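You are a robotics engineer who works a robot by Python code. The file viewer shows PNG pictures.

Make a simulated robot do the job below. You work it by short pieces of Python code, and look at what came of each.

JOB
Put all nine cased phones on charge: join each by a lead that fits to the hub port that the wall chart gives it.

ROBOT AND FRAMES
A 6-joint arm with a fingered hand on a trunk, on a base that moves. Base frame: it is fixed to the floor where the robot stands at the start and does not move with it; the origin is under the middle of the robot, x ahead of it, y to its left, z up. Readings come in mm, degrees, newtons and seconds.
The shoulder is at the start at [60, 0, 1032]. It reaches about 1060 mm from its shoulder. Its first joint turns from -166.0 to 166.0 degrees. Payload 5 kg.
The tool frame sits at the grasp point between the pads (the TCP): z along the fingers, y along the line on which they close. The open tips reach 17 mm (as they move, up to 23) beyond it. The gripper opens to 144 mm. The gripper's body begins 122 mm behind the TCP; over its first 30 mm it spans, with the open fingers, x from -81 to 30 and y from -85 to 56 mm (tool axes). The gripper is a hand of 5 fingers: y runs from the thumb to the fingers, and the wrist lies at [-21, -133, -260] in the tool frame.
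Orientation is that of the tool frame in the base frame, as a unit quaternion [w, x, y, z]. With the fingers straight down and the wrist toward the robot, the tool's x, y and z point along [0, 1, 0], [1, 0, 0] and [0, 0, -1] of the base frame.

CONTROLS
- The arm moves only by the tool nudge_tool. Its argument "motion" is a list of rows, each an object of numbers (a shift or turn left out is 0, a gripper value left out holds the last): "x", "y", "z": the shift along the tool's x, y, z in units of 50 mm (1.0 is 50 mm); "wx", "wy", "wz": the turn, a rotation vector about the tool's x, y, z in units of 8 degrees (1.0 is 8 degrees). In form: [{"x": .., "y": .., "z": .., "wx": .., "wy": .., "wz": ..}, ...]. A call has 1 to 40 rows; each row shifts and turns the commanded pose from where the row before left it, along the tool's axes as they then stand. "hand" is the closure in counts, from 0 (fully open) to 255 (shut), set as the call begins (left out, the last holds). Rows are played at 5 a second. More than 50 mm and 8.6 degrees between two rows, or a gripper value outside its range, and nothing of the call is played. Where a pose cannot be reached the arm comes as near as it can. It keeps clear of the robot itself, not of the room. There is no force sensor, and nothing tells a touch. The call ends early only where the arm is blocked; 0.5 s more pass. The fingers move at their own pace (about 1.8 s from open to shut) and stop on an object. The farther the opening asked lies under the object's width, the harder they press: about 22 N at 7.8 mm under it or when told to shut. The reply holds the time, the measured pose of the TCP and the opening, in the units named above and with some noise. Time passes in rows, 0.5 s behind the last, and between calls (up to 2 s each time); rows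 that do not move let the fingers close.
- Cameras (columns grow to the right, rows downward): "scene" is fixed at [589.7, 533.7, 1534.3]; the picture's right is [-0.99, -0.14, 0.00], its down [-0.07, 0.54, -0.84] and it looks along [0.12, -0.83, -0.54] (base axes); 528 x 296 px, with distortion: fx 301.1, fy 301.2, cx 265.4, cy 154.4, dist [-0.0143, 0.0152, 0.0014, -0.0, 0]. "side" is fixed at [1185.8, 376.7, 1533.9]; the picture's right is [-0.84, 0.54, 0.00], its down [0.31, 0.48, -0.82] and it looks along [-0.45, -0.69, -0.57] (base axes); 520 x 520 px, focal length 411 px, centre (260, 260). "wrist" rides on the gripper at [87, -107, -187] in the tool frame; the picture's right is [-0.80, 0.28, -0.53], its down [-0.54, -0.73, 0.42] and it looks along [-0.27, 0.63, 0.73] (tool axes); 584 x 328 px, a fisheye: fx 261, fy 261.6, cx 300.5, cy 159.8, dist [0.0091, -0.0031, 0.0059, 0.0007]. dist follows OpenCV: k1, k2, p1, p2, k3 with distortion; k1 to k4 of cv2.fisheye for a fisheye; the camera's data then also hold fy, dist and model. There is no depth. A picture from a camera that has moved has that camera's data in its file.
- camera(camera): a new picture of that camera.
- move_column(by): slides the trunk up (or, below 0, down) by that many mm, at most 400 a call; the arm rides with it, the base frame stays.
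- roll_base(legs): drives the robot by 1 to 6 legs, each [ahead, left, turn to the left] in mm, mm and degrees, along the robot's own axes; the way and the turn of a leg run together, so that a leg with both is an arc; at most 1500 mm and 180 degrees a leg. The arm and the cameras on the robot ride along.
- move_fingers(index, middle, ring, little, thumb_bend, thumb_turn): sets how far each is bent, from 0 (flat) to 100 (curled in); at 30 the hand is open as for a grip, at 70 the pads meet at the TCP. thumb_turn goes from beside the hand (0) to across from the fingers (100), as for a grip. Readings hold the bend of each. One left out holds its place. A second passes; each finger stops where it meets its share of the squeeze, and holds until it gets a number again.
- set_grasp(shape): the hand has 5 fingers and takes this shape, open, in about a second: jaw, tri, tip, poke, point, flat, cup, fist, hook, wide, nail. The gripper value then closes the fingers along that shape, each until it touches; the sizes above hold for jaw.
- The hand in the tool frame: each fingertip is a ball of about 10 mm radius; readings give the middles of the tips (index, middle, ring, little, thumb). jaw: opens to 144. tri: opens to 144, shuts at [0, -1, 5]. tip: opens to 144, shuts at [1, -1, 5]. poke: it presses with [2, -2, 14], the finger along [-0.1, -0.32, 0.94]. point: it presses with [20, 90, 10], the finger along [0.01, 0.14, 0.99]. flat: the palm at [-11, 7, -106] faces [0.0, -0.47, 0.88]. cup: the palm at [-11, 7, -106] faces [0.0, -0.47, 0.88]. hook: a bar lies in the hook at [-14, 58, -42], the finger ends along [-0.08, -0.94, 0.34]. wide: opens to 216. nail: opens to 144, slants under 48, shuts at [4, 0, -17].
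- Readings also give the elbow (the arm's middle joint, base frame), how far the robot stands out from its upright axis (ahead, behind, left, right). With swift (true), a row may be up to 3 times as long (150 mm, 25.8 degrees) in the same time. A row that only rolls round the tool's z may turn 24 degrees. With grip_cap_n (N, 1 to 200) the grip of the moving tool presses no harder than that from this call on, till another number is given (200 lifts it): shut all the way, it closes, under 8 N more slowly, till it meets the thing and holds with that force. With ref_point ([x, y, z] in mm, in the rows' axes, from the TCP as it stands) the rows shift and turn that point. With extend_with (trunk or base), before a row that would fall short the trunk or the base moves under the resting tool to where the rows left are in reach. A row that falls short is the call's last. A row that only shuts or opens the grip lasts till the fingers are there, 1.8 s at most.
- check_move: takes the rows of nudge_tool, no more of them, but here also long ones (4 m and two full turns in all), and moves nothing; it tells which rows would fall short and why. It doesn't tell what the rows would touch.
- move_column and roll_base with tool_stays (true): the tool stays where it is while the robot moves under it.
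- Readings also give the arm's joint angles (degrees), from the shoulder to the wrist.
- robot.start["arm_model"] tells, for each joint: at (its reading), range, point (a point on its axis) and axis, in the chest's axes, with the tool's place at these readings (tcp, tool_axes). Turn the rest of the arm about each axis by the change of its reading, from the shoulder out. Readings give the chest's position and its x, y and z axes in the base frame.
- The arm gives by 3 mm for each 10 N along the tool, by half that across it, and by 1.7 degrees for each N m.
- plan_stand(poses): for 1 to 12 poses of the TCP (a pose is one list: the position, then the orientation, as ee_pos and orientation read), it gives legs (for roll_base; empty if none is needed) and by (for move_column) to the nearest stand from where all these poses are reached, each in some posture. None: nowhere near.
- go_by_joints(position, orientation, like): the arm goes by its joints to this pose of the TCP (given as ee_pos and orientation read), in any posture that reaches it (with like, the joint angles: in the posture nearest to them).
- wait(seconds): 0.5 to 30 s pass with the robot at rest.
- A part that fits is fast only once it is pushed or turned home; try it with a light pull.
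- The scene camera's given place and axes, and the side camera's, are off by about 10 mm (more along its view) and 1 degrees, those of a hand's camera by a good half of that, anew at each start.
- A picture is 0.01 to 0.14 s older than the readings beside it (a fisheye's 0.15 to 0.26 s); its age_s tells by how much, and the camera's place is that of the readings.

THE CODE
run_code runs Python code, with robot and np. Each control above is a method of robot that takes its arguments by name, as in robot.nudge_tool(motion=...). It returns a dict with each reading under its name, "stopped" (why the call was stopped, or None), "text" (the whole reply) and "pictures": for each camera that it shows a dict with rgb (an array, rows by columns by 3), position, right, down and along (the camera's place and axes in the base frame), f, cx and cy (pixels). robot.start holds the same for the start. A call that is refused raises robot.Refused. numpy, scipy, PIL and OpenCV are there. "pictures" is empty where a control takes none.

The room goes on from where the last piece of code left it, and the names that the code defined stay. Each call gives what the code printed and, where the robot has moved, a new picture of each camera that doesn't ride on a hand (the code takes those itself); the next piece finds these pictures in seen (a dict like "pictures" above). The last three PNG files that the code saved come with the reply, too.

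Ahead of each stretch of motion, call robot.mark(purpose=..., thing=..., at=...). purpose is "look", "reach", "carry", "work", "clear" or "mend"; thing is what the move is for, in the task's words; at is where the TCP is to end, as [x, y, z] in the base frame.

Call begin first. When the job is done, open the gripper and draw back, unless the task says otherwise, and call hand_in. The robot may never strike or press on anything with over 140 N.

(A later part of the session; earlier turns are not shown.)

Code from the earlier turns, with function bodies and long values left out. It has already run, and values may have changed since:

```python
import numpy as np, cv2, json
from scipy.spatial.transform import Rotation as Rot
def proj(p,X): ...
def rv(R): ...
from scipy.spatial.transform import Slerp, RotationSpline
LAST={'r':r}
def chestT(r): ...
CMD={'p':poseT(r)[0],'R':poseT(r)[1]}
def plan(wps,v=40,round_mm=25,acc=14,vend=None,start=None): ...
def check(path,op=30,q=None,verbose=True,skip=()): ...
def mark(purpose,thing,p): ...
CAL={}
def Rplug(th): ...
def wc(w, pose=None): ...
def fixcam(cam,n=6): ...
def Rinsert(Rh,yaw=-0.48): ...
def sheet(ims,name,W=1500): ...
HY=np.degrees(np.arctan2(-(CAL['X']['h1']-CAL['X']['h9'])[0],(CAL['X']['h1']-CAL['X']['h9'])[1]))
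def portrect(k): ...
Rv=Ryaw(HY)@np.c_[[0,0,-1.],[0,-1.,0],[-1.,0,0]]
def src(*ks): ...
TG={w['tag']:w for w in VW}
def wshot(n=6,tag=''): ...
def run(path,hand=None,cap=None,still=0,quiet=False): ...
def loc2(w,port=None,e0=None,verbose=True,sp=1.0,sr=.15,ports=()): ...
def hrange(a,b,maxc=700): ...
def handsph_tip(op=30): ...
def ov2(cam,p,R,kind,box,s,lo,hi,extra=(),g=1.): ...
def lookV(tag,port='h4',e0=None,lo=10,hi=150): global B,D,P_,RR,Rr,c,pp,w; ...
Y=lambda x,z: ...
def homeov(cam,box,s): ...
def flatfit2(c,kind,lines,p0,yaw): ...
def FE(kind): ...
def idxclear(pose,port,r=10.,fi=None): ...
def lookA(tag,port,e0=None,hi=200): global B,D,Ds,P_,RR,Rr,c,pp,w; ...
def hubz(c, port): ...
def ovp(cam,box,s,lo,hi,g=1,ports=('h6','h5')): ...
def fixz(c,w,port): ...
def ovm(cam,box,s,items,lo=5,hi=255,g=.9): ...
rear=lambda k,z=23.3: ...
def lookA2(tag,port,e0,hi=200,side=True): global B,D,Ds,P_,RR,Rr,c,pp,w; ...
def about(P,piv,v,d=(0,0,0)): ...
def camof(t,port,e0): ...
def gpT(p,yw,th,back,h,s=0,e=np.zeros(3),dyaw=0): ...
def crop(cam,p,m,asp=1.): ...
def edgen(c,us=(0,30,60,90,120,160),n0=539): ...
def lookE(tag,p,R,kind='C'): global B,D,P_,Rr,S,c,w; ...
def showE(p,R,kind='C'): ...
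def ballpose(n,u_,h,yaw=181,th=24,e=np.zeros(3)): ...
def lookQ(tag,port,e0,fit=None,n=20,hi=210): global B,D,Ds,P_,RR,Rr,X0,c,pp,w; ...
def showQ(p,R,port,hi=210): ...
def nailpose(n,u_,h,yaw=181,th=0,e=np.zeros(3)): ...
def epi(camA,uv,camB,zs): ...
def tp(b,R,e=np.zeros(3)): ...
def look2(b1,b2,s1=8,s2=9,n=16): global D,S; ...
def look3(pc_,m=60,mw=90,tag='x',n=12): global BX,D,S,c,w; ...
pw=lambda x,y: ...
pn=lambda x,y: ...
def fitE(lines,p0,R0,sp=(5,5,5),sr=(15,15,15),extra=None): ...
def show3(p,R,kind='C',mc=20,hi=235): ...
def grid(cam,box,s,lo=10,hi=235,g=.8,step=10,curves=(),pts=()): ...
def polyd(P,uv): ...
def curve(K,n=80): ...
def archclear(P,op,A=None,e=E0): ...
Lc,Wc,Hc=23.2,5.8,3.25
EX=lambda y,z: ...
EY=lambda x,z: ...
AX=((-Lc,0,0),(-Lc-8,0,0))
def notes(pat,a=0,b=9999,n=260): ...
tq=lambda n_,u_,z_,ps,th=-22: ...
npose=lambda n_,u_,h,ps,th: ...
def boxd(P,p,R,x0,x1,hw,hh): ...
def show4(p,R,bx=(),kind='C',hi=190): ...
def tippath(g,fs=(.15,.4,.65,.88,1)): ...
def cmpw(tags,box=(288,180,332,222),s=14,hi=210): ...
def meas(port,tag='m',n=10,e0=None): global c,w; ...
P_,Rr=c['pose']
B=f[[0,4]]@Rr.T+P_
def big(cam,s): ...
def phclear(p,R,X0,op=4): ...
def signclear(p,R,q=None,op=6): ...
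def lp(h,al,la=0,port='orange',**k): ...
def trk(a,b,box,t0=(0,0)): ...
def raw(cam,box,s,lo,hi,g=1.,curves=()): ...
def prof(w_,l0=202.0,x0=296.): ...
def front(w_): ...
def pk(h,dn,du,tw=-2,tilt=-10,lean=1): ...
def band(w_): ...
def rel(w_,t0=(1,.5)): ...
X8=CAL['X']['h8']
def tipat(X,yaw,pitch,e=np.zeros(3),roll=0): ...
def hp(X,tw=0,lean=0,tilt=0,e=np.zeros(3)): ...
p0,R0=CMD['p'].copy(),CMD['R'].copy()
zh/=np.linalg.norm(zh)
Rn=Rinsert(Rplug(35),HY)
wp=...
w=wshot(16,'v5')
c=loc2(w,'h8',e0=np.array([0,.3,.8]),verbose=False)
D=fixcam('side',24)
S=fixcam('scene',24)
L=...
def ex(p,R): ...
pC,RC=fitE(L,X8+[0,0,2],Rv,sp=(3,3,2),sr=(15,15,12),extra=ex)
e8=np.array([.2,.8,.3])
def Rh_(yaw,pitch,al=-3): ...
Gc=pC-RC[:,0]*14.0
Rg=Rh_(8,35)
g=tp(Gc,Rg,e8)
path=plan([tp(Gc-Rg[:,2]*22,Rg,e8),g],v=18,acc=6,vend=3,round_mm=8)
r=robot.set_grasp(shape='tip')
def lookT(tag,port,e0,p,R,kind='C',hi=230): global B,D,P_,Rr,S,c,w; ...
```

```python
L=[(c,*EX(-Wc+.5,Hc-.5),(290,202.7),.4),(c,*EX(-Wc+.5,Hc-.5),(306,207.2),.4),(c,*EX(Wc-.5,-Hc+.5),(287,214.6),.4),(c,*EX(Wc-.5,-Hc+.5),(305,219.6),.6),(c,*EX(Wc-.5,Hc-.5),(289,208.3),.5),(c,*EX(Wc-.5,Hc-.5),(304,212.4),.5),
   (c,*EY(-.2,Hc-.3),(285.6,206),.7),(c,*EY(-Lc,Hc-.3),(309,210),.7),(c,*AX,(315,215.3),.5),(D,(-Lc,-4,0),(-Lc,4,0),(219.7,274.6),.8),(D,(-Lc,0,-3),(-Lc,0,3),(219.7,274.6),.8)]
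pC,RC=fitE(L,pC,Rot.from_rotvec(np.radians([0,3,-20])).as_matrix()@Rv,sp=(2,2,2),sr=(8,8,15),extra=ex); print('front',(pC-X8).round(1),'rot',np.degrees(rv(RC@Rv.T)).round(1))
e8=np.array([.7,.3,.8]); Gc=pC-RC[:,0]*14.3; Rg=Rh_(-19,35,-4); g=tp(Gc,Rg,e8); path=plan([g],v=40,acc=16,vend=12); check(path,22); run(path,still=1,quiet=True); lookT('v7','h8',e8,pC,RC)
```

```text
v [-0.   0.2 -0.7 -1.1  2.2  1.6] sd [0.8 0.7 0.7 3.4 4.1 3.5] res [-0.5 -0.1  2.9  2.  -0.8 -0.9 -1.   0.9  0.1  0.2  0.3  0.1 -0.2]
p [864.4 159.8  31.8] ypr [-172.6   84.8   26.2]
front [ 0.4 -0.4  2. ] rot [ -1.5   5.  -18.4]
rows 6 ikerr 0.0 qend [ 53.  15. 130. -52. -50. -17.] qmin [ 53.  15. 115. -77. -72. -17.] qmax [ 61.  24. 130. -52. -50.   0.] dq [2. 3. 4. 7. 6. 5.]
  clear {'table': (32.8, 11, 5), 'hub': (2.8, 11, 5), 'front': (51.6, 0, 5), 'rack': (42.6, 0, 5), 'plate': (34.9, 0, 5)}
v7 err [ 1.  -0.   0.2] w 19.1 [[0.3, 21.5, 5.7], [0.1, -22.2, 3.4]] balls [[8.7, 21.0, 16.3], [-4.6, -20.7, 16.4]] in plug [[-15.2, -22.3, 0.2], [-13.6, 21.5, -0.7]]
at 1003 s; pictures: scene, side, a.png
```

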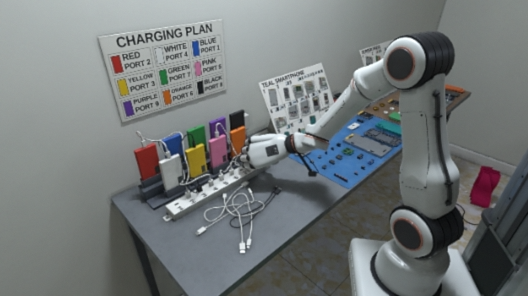

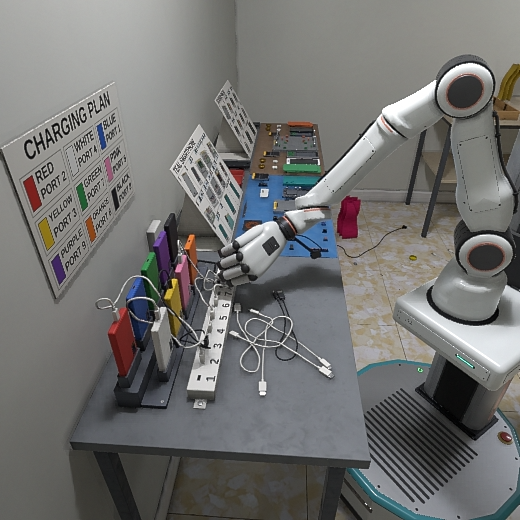

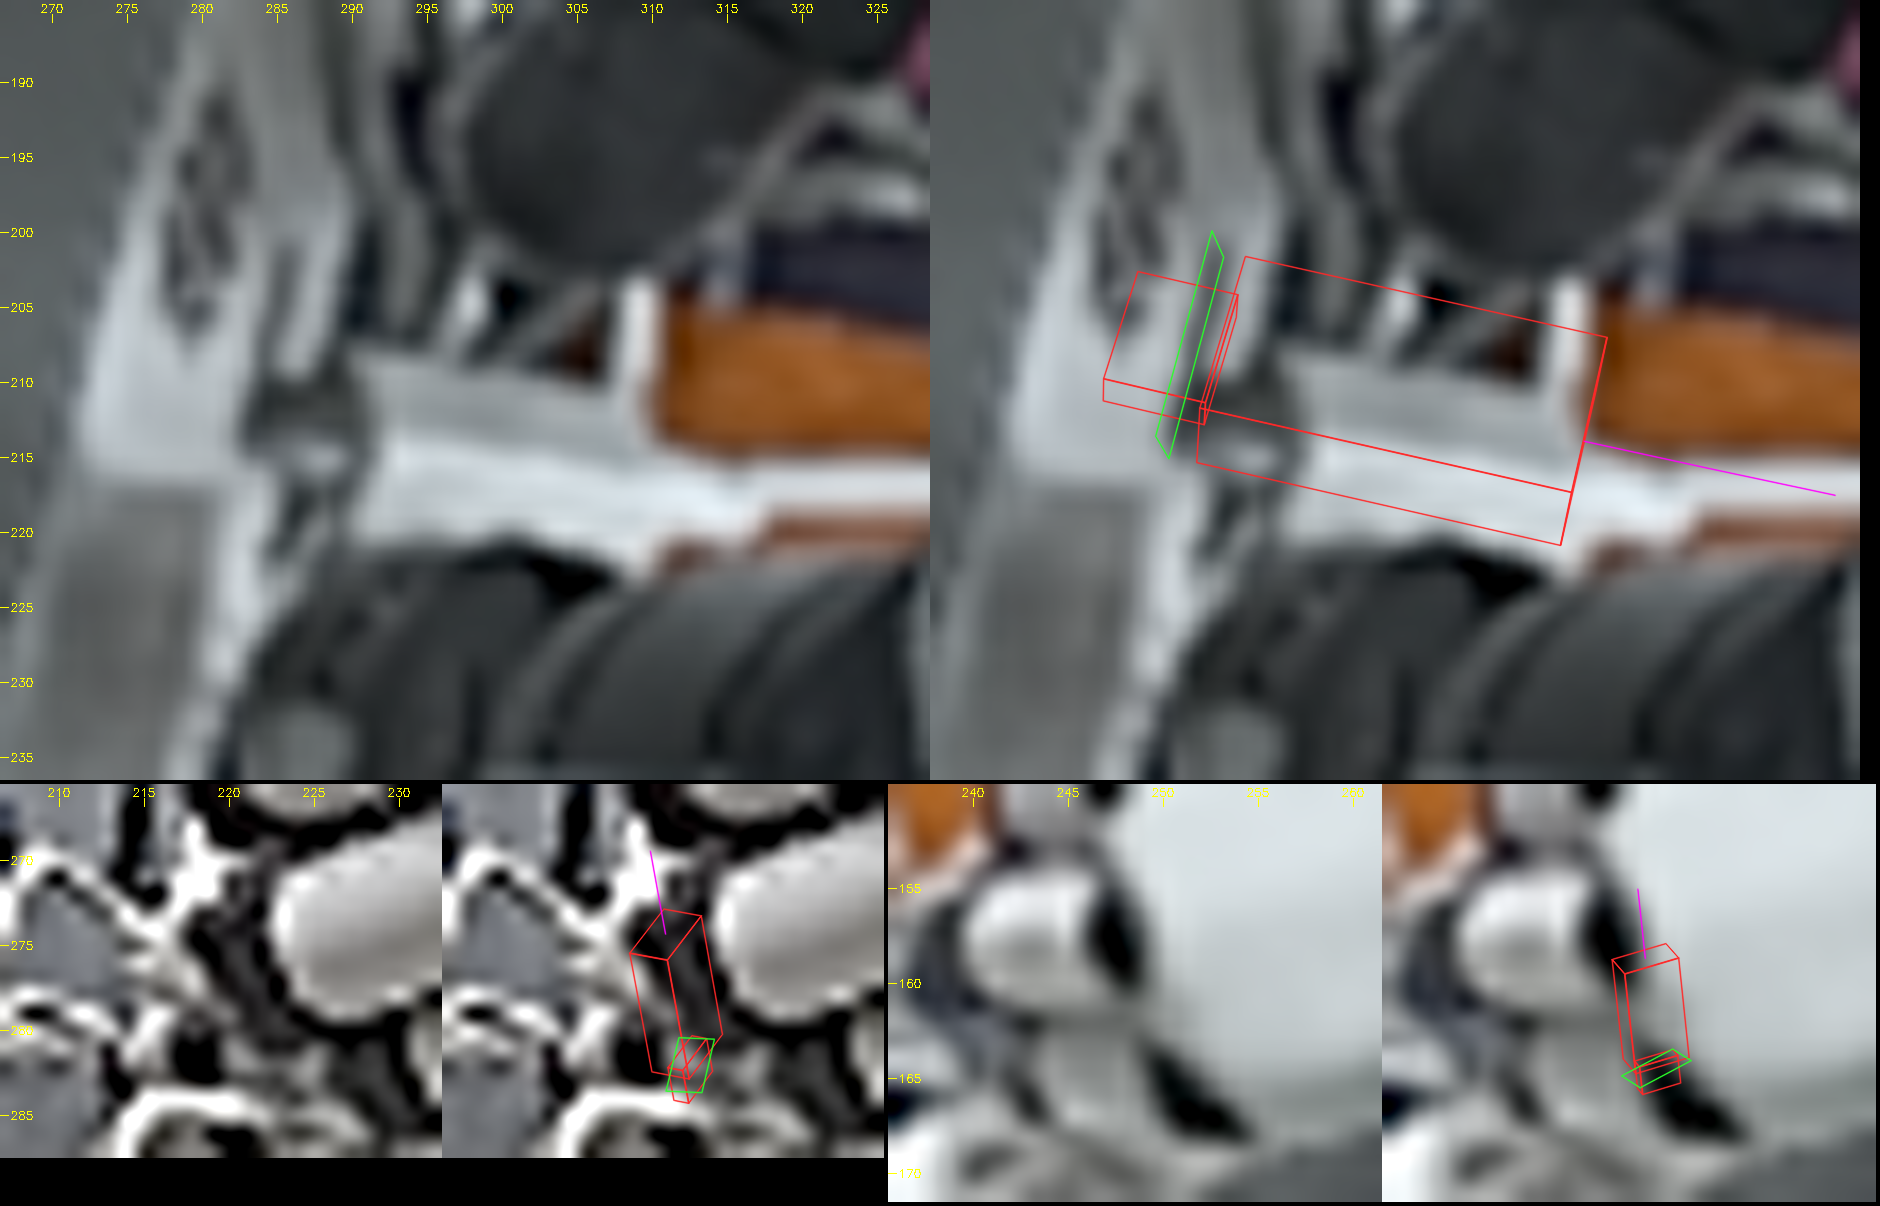

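```python
w=wshot(24,'v7b'); D=fixcam('side',32); S=fixcam('scene',32); c=wc(w,c['pose'])
sheet([grid(c,(255,165,365,265),10,step=10,curves=[portrect('h8')],hi=220),grid(D,(195,250,240,300),16,step=5,curves=[portrect('h8')],pts=[[b] for b in B],hi=255,g=1.),grid(S,(220,138,265,178),14,step=10,curves=[portrect('h8')])],'a.png',1960)
L=[(c,*EX(-Wc+.5,Hc-.5),(291,207.7),.4),(c,*EX(-Wc+.5,Hc-.5),(306,210.7),.4),(c,*EX(Wc-.5,-Hc+.5),(292,221),.5),(c,*EX(Wc-.5,-Hc+.5),(308,222.8),.8),(c,*EX(Wc-.5,Hc-.5),(293,213.5),.5),(c,*EX(Wc-.5,Hc-.5),(308,215.8),.5),
   (c,*EY(-.2,Hc-.3),(291.5,213),.7),(c,(0,Wc-.3,-Hc),(0,Wc-.3,Hc),(291,217),.7),(c,*EY(-Lc,Hc-.3),(310.5,213.5),.9),(c,*AX,(315,217.3),.5),(c,(6.5,-4,0),(6.5,4,0),(284,212.5),.9),(c,*EX(0,0),(287,213.3),.6),(D,(-Lc,-4,0),(-Lc,4,0),(218.6,271.3),.8),(D,(-Lc,0,-3),(-Lc,0,3),(218.6,271.3),.8)]
p2,R2=fitE(L,X8+[0,-5,7],Rot.from_rotvec(np.radians([0,15,-45])).as_matrix()@Rv,sp=(5,5,5),sr=(15,15,20)); print('front',(p2-X8).round(1),'tip',(p2+6.5*R2[:,0]-X8).round(1),'rot',np.degrees(rv(R2@Rv.T)).round(1),'balls',((B-p2)@R2).round(1))
sheet([ov2(c,p2,R2,'C',(275,195,325,232),18,10,230,[portrect('h8')],g=.8),ov2(D,p2,R2,'C',(208,260,232,288),19,10,250,[portrect('h8')])],'b.png',1960)
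```

```text
v [ -4.9  -0.3   0.5 -16.6  17.6  -1.3] sd [ 5.2  1.2  1.   3.2 10.6  3.4] res [-1.  -0.1  3.6  1.4 -0.8 -1.1  0.7  0.2  1.9 -0.2 -0.9  0.8 -1.2 -2.6]
p [859.1 154.9  37.3] ypr [-162.7   57.3   67.2]
front [-4.9 -5.3  7.5] tip [-8.3 -6.3  2. ] rot [-22.6  25.  -48.1] balls [[-18.7 -19.9  14.4]
 [ -5.2  13.5 -10.4]]
at 1003 s; pictures: a.png, b.png
```

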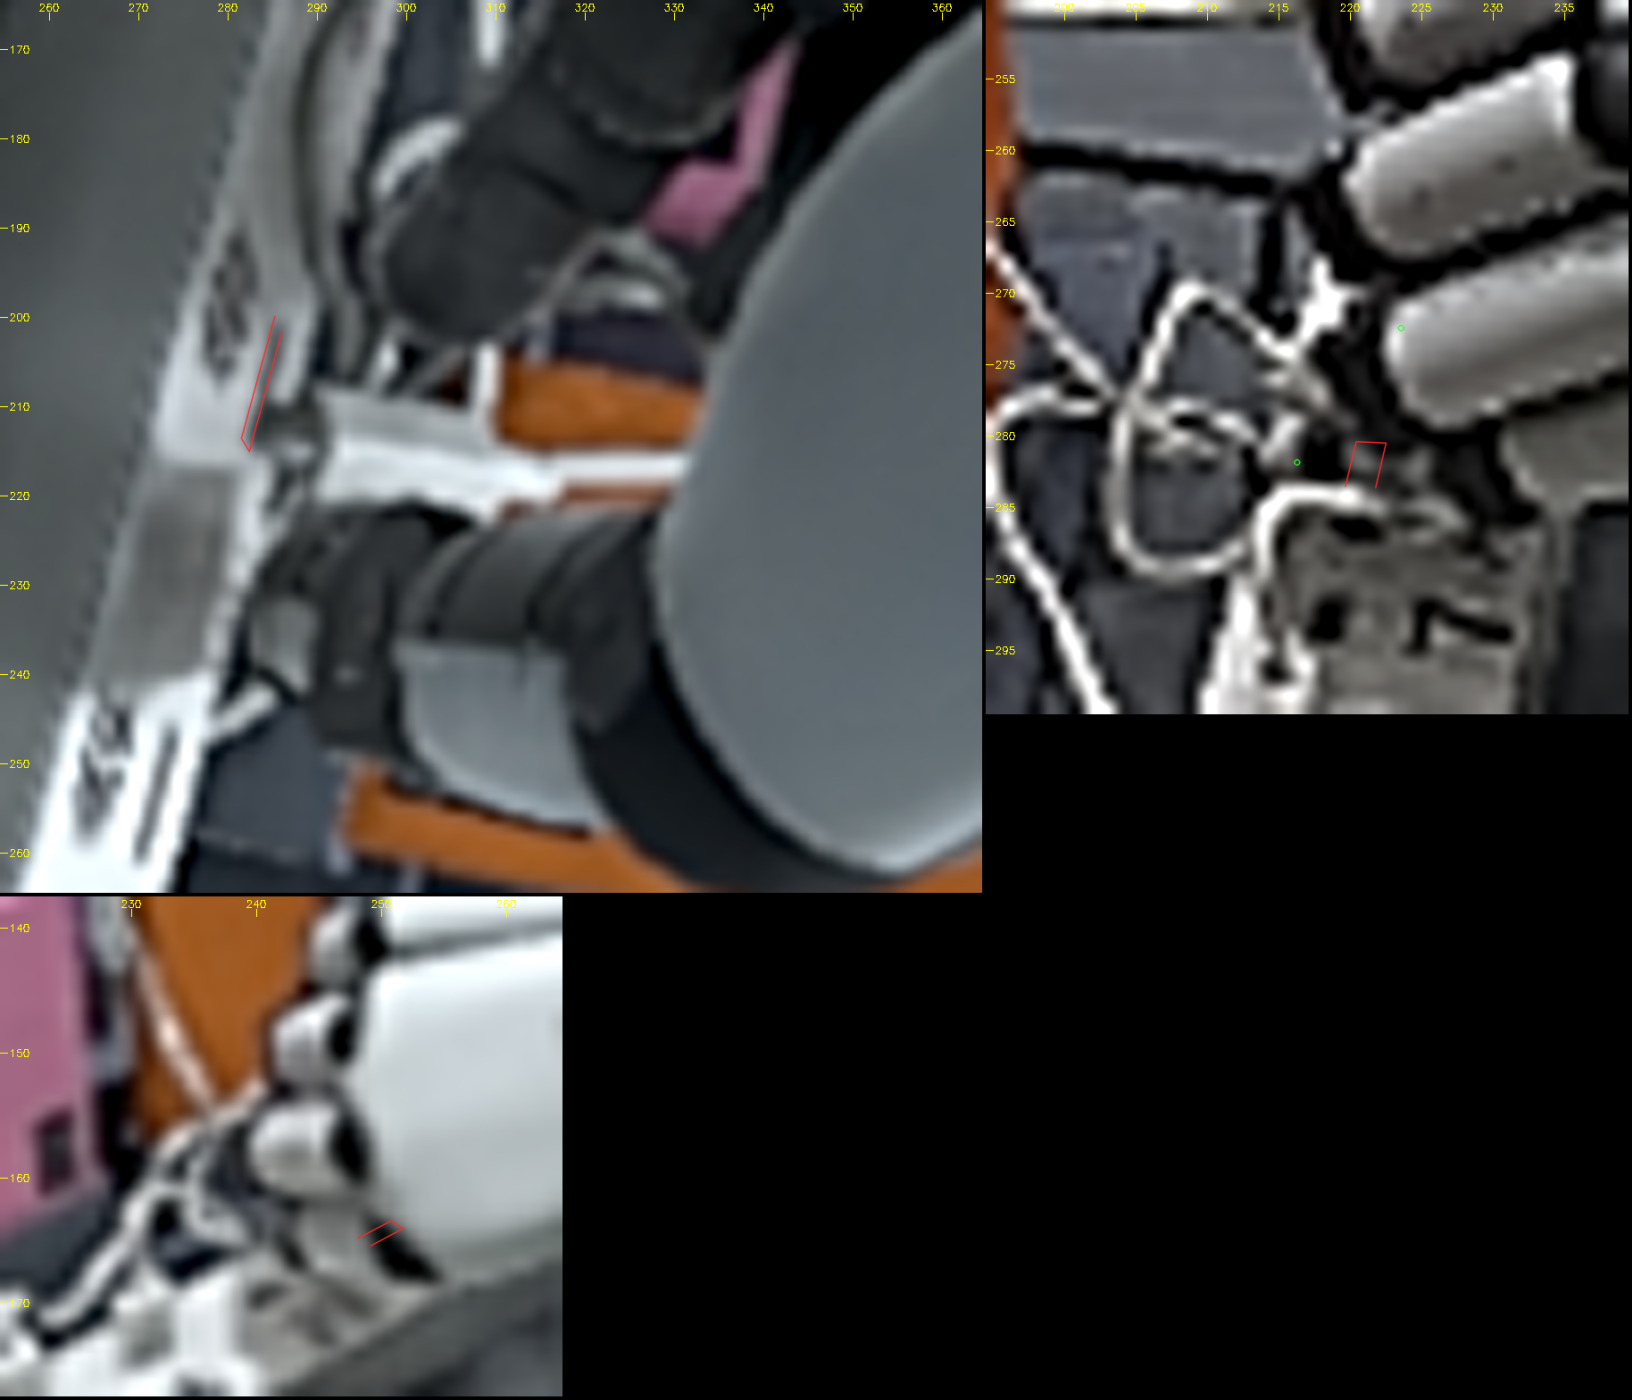

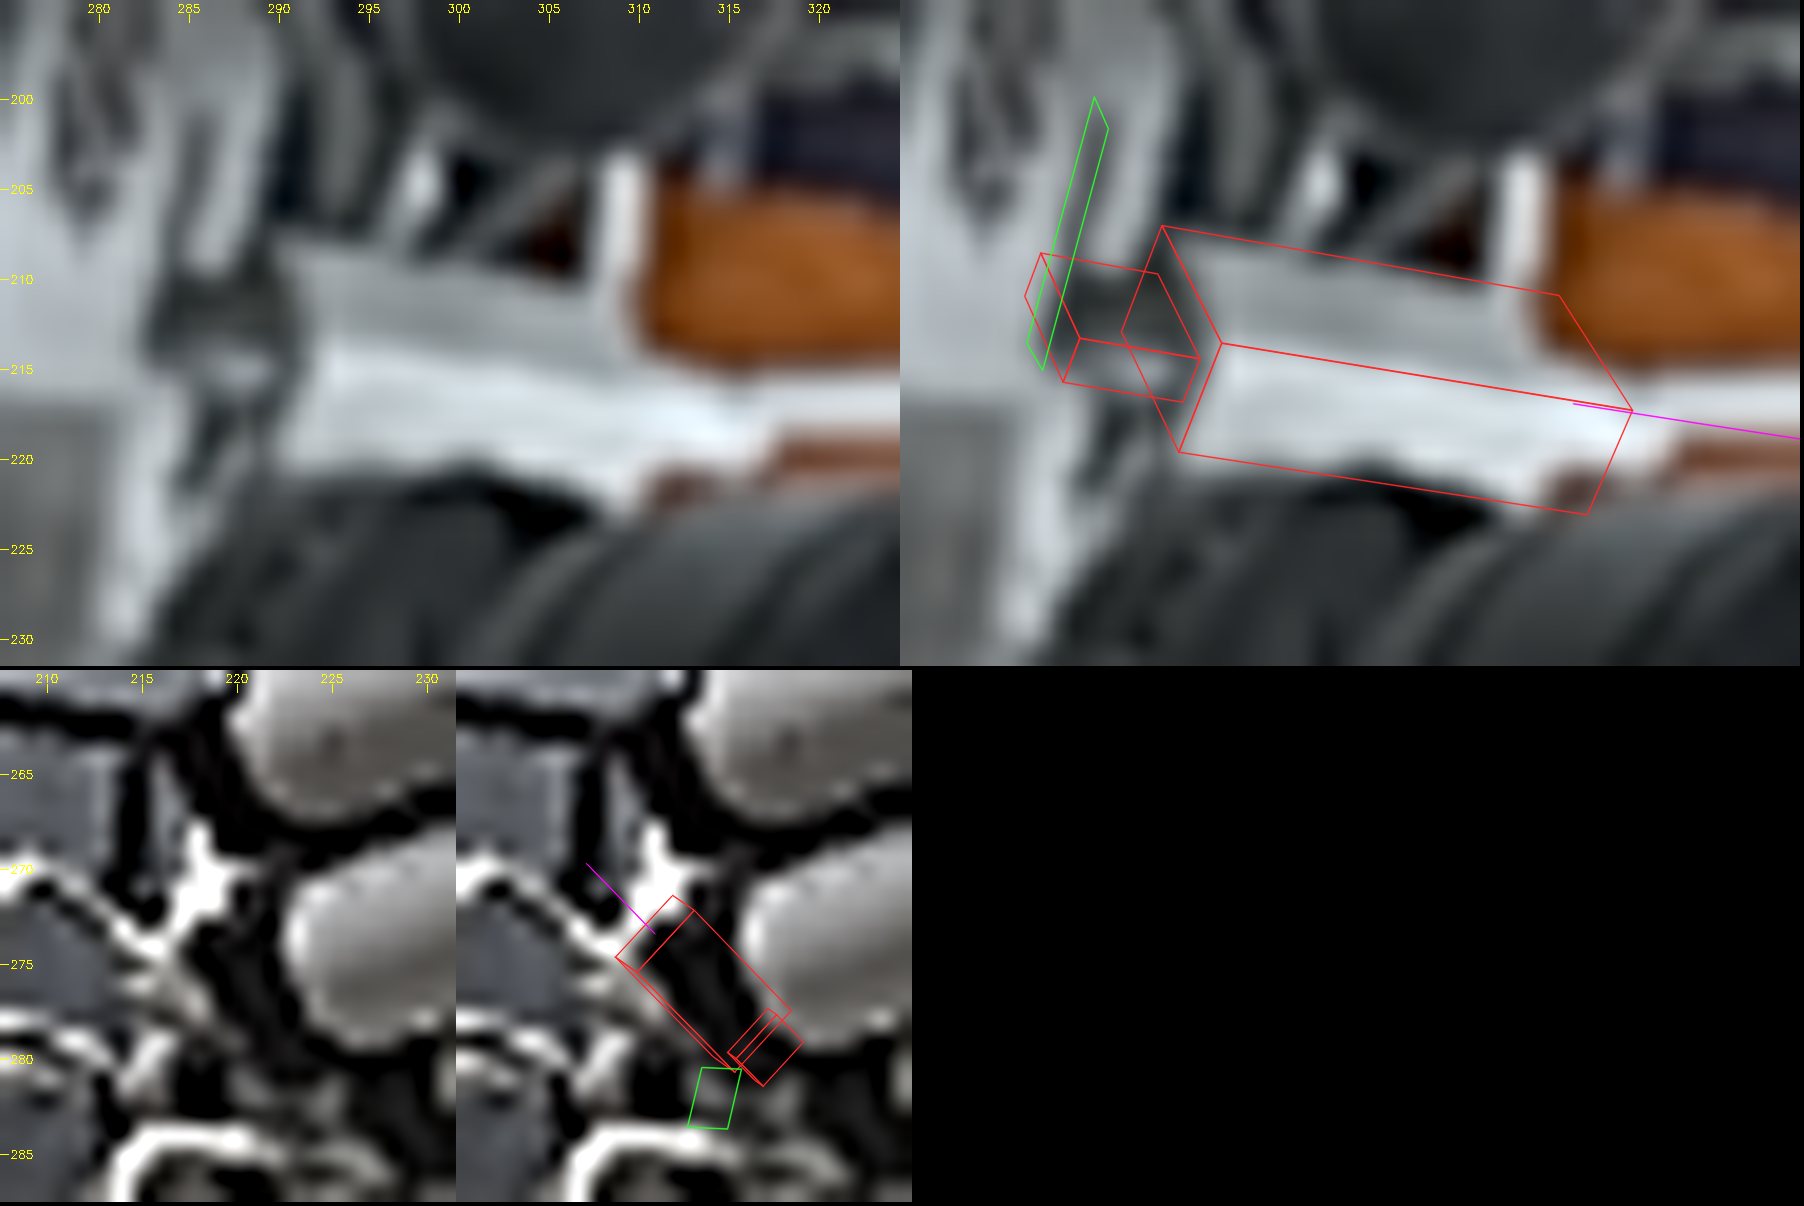

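```python
L2=L[:-2]+[(D,*AX,(213.3,272.6),.6),(D,*AX,(215,274.2),.6),(D,*EX(-Wc+.5,0),(218,277.6),.8)]
def ex2(p,R):
    cs=p+np.array([[6.5,a,b] for a in(-4,4) for b in(-1.2,1.2)])@R.T; return [(cs[:,2].min()-X8[2])/1.]
p2,R2=fitE(L2,X8+[2,-4,6],Rot.from_rotvec(np.radians([-15,25,-45])).as_matrix()@Rv,sp=(6,6,6),sr=(15,15,20),extra=ex2); print('front',(p2-X8).round(1),'tip',(p2+6.5*R2[:,0]-X8).round(1),'axis',R2[:,0].round(2),'y',R2[:,1].round(2),'balls',((B-p2)@R2).round(1))
sheet([ov2(c,p2,R2,'C',(275,195,325,232),18,10,230,[portrect('h8')],g=.8),ov2(D,p2,R2,'C',(204,260,228,288),19,10,250,[portrect('h8')]),ov2(S,p2,R2,'C',(232,148,256,172),19,10,250,[portrect('h8')])],'b.png',1960)
```

```text
v [-4.7 -0.8  0.8 -9.  11.8 -0.5] sd [3.  0.8 0.6 2.8 4.4 3.1] res [-0.8  0.1  3.7  1.6 -1.  -1.1  1.  -0.3 -0.1  0.1 -0.6  0.8 -0.1 -0.6  0.8 -0.8]
p [861.3 155.4  36.6] ypr [-163.6   48.1   65.2]
front [-2.7 -4.8  6.8] tip [-6.9 -6.   1.9] axis [-0.64 -0.19 -0.74] y [-0.53 -0.59  0.61] balls [[-19.3 -15.5  16.4]
 [ -2.9  16.3  -8.8]]
at 1003 s; pictures: b.png
```

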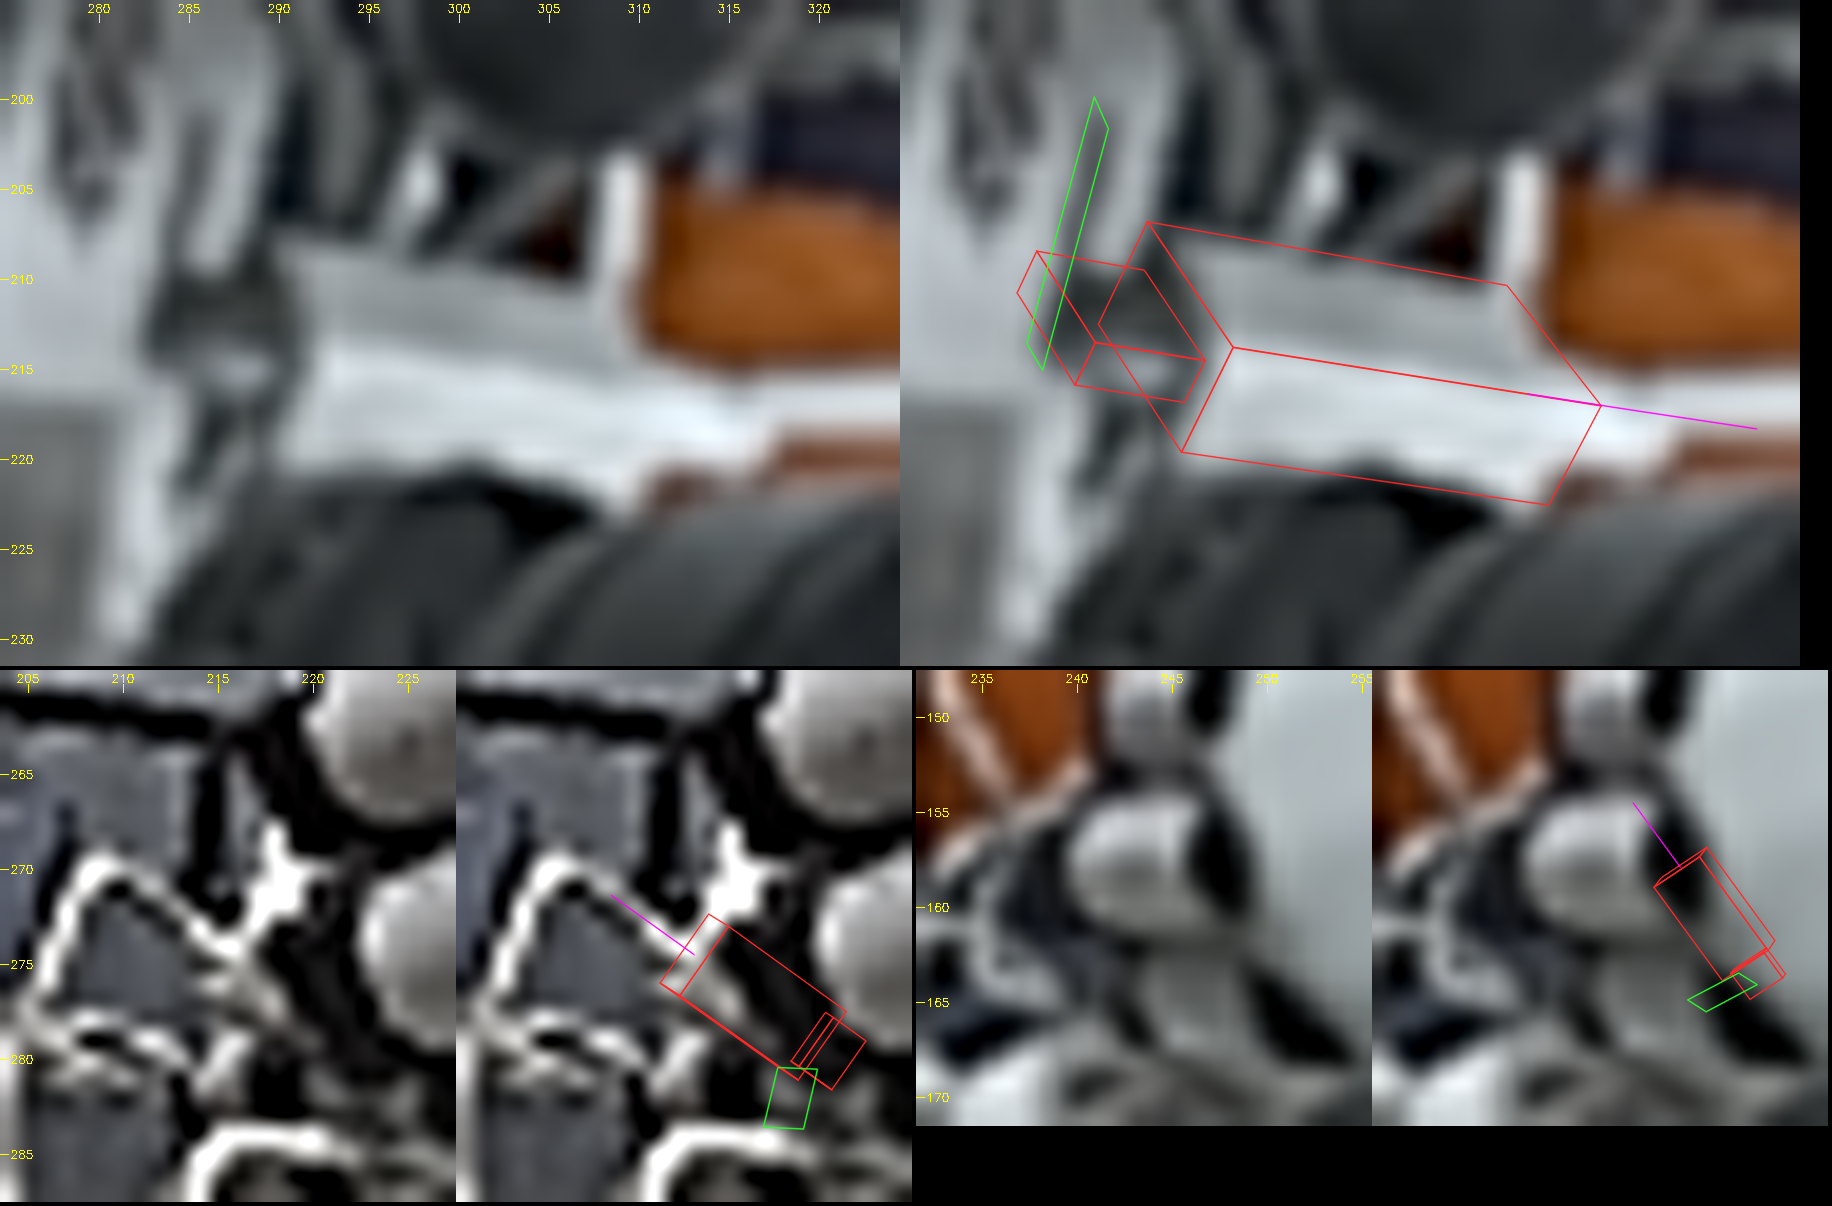

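```python
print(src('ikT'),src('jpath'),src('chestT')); ch=chestT(LAST['r']); print(ch[0].round(0),ch[1].round(2)); print([j['range'] for j in robot.start['arm_model']['joints']] if 'joints' in robot.start['arm_model'] else robot.start['arm_model'].keys())
for port in('orange','green','blue','black'):
  Xp=CAL['X'][port]
  for pit in(35,50,65):
    out=[]
    a=tp(Xp+[-30,0,60],Rh_(-19,40)); 
    for yaw in(-50,-70,-90):
        path=plan([a,tp(Xp+[0,0,25],Rh_(yaw,pit))],v=20); e_,wo,qs=check(path,10,verbose=False); out.append((yaw,round(e_,1),qs[-1].round(0).astype(int).tolist()))
    print(port,pit,out)
```

```text
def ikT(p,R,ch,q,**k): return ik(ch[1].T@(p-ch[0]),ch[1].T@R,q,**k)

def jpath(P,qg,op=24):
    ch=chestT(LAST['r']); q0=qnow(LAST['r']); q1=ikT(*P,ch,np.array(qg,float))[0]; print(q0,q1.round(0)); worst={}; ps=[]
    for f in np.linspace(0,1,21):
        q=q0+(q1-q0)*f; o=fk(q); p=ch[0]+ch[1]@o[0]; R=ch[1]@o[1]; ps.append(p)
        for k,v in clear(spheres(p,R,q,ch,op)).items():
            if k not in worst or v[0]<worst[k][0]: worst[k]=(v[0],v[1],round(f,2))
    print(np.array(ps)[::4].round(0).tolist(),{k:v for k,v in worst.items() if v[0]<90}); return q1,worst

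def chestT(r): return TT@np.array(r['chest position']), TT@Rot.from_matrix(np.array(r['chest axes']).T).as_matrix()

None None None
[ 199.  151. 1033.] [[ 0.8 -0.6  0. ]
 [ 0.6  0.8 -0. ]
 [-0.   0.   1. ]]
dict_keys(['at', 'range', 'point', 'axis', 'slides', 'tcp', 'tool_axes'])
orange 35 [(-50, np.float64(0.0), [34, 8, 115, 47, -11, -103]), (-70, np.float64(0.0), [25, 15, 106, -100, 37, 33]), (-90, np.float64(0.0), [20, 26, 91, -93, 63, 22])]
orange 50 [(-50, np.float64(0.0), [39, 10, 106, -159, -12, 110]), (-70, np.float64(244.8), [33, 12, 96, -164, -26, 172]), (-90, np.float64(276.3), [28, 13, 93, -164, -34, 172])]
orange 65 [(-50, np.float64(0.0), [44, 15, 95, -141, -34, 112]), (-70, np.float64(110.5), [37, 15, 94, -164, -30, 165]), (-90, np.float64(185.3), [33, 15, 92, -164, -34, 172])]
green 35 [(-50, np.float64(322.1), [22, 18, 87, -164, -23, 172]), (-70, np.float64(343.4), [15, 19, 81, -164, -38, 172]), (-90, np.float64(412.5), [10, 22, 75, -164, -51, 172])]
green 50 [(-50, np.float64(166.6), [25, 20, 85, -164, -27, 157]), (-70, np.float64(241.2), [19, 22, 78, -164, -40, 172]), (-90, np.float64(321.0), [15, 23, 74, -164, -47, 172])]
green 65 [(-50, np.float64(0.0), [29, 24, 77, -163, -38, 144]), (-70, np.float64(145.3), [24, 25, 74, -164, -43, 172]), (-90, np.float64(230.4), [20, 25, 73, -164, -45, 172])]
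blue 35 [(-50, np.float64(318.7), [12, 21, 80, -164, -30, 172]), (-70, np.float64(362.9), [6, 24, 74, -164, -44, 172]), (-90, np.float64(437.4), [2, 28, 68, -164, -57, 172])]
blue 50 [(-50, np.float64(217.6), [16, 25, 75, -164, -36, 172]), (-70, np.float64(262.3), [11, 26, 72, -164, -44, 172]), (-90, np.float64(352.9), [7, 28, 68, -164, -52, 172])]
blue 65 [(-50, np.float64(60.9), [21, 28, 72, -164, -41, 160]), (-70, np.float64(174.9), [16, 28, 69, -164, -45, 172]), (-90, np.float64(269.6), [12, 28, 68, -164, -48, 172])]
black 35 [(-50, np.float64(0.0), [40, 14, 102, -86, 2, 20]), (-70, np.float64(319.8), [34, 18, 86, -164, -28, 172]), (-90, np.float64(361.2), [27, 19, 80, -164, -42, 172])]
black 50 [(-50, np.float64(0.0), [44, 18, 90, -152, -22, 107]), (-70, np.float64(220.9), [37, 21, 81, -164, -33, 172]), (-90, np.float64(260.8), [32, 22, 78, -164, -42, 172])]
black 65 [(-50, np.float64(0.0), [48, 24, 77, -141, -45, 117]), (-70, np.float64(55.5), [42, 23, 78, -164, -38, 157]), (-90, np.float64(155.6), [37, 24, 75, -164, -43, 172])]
at 1003 s; pictures: none, as the robot has not moved
```

```python
Gc=X8+[3.5,-2.5,18.3]; e8=np.array([.8,.1,.5]); g=tp(Gc,Rh_(6,62,-4),e8); path=plan([g],v=36,acc=12,vend=10); _,wo,_=check(path,22); assert wo['front'][0]>4
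run(path,still=1,quiet=True); p2=X8+[-3.5,-5,7]; ax=np.array([-.55,-.18,-.81]); ax/=np.linalg.norm(ax); yy=np.array([-.6,-.6,.53]); yy-=ax*(ax@yy); yy/=np.linalg.norm(yy); R2=np.c_[ax,yy,np.cross(ax,yy)]
lookT('v8','h8',e8,p2,R2)
```

```text
rows 9 ikerr 0.0 qend [  57.   29.   95. -103.  -78.   48.] qmin [  53.   15.   95. -103.  -78.  -13.] qmax [ 57.  29. 128. -56. -50.  48.] dq [ 1.  3.  6. 11.  6. 11.]
  clear {'table': (33.0, 11, 0), 'hub': (3.0, 11, 0), 'front': (32.9, 43, 8), 'rack': (42.9, 0, 0), 'sign': (58.0, 74, 8), 'plate': (35.1, 0, 0)}
v8 err [ 1.5  0.4 -0.6] w 22.6 [[1.1, 20.8, 5.2], [0.1, -22.2, 3.4]] balls [[0.9, 19.3, 18.1], [6.9, -23.3, 17.6]] in plug [[-15.9, -11.2, 18.9], [-11.1, 10.5, -18.0]]
at 1005 s; pictures: scene, side, a.png
```

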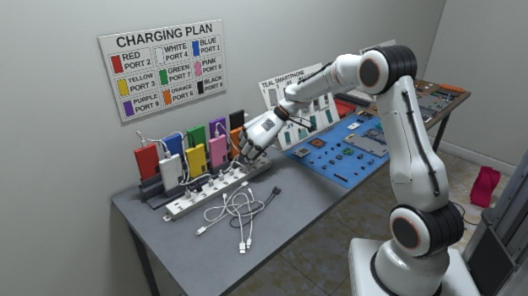

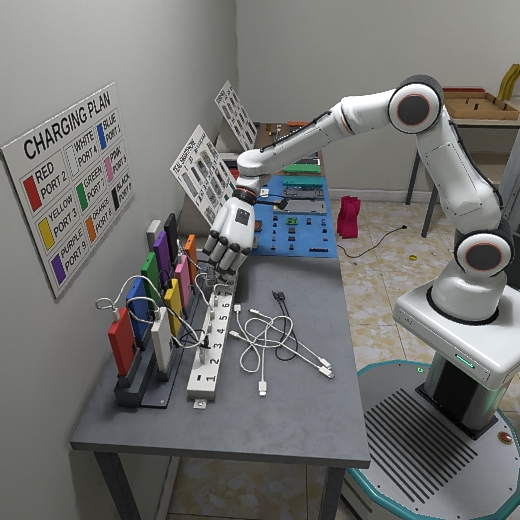

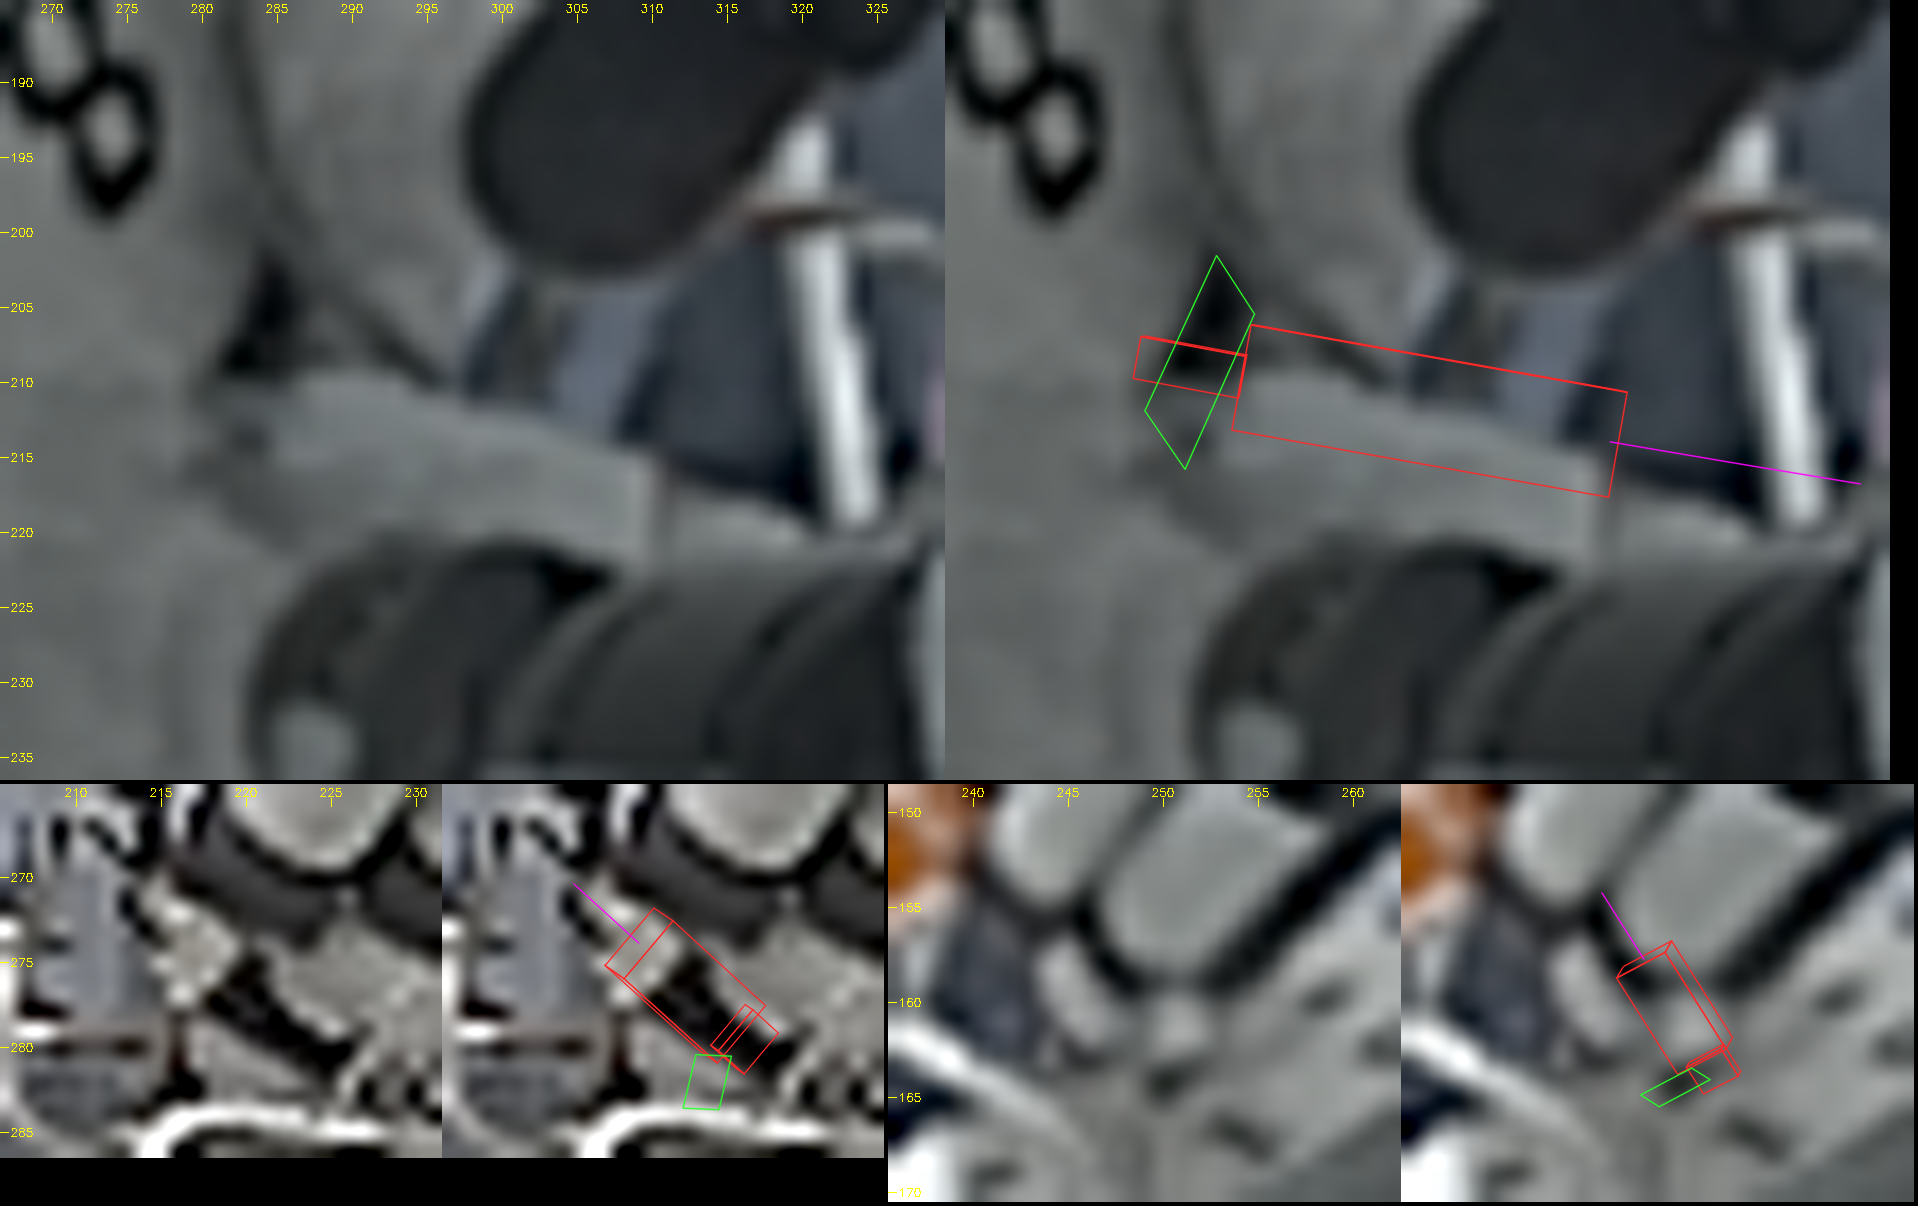

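```python
c7=loc2(TG['v7b'],'h8',e0=np.array([.8,.1,.5]),verbose=False)
def sil(cam,p,R,uv,x,sgn,hw=Wc-.3,hh=Hc-.3):
    # signed pixel distance of uv from the silhouette edge on side sgn (image down = +1)
    a,b=proj(cam,p+np.array([[0,0,0],[-Lc,0,0]])@R.T); t=(b-a)/np.hypot(*(b-a)); nn=np.array([-t[1],t[0]]); nn*=np.sign(nn[1])*sgn
    return (np.array(uv)@nn-max(proj(cam,p+np.array([[x,i*hw,j*hh] for i in(-1,1) for j in(-1,1)])@R.T)@nn))
def axl(cam,p,R,uv,x,sgn=0,hw=Wc-.5,hh=Hc-.5):
    a,b=proj(cam,p+np.array([[0,0,0],[-Lc,0,0]])@R.T); t=(b-a)/np.hypot(*(b-a)); q=proj(cam,p+np.array([[x,i*hw,j*hh] for i in(-1,1) for j in(-1,1)])@R.T)@t
    return np.array(uv)@t-(q.mean() if sgn==0 else q.max() if sgn>0 else q.min())
def ex3(p,R):
    return [sil(c7,p,R,(291,207.7),-2,-1)/.5,sil(c7,p,R,(306,210.7),-19,-1)/.5,sil(c7,p,R,(292,221.1),-2,1)/.5,sil(c7,p,R,(308,222.9),-21,1)/.7,axl(c7,p,R,(292,213.5),0,1)/.7,axl(c7,p,R,(283,212.5),6.5,-1,3.5,1)/.8,axl(c7,p,R,(310,216),-Lc)/1.5,
            sil(c,p,R,(288,209.2),-2,-1)/.5,sil(c,p,R,(309,215.3),-22,-1)/.5,sil(c,p,R,(315,217.3),-27,-1,1.6,1.6)/.7,axl(c,p,R,(310.3,219),-Lc)/.8,axl(c,p,R,(285,214),0)/1.2]+ex2(p,R)
for rz in(-50,60):
    p3,R3=fitE([(D,*AX,(214,271.5),.8),(D,(-Lc,-4,0),(-Lc,4,0),(217,274.3),1.),(D,(-Lc,0,-3),(-Lc,0,3),(217,274.3),1.)],X8+[0,-5,6],R2@Rot.from_rotvec(np.radians([-(rz+50),0,0])).as_matrix(),sp=(6,6,6),sr=(20,20,25),extra=ex3); print(rz,'front',(p3-X8).round(1),'axis',R3[:,0].round(2),'y',R3[:,1].round(2),'balls',((B-p3)@R3).round(1))
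    if rz==-50: FA=(p3,R3)
    else: FB=(p3,R3)
sheet([ov2(c,*F,'C',(272,198,325,230),17,40,170,[portrect('h8')],g=1.) for F in(FA,FB)]+[ov2(D,*F,'C',(206,262,230,288),17,10,220,[portrect('h8')]) for F in(FA,FB)],'a.png',1960)
```

```text
v [-0.3 -0.4  0.2  1.2  6.   0.9] sd [1.5 0.7 0.7 4.2 3.5 6.1] res [ 1.9  1.4 -0.9  2.4  2.1  0.7 -0.5 -0.5  2.5  0.4 -0.7 -2.5 -0.2 -0.3 -1.3 -1.4]
p [863.7 154.8  36. ] ypr [-164.6   49.    62.9]
-50 front [-0.3 -5.4  6.2] axis [-0.63 -0.17 -0.75] y [-0.53 -0.62  0.58] balls [[-14.   -8.9  21.8]
 [-10.   13.9 -14.5]]
v [  1.1  -0.    0.1 -12.    0.9 -16.9] sd [ 2.1  0.6  0.7  8.8  4.6 11.7] res [ 2.2  1.3  1.7  0.4  0.  -0.9 -1.6  0.4  1.7  0.3 -4.2 -6.6  0.2 -1.2 -2.  -0.7]
p [865.1 155.2  35.9] ypr [-164.3   50.1  -24.2]
60 front [ 1.1 -5.   6.1] axis [-0.62 -0.17 -0.77] y [ 0.55 -0.79 -0.26] balls [[-13.3 -22.6  -7. ]
 [ -9.2  14.6  14.2]]
at 1005 s; pictures: a.png
```

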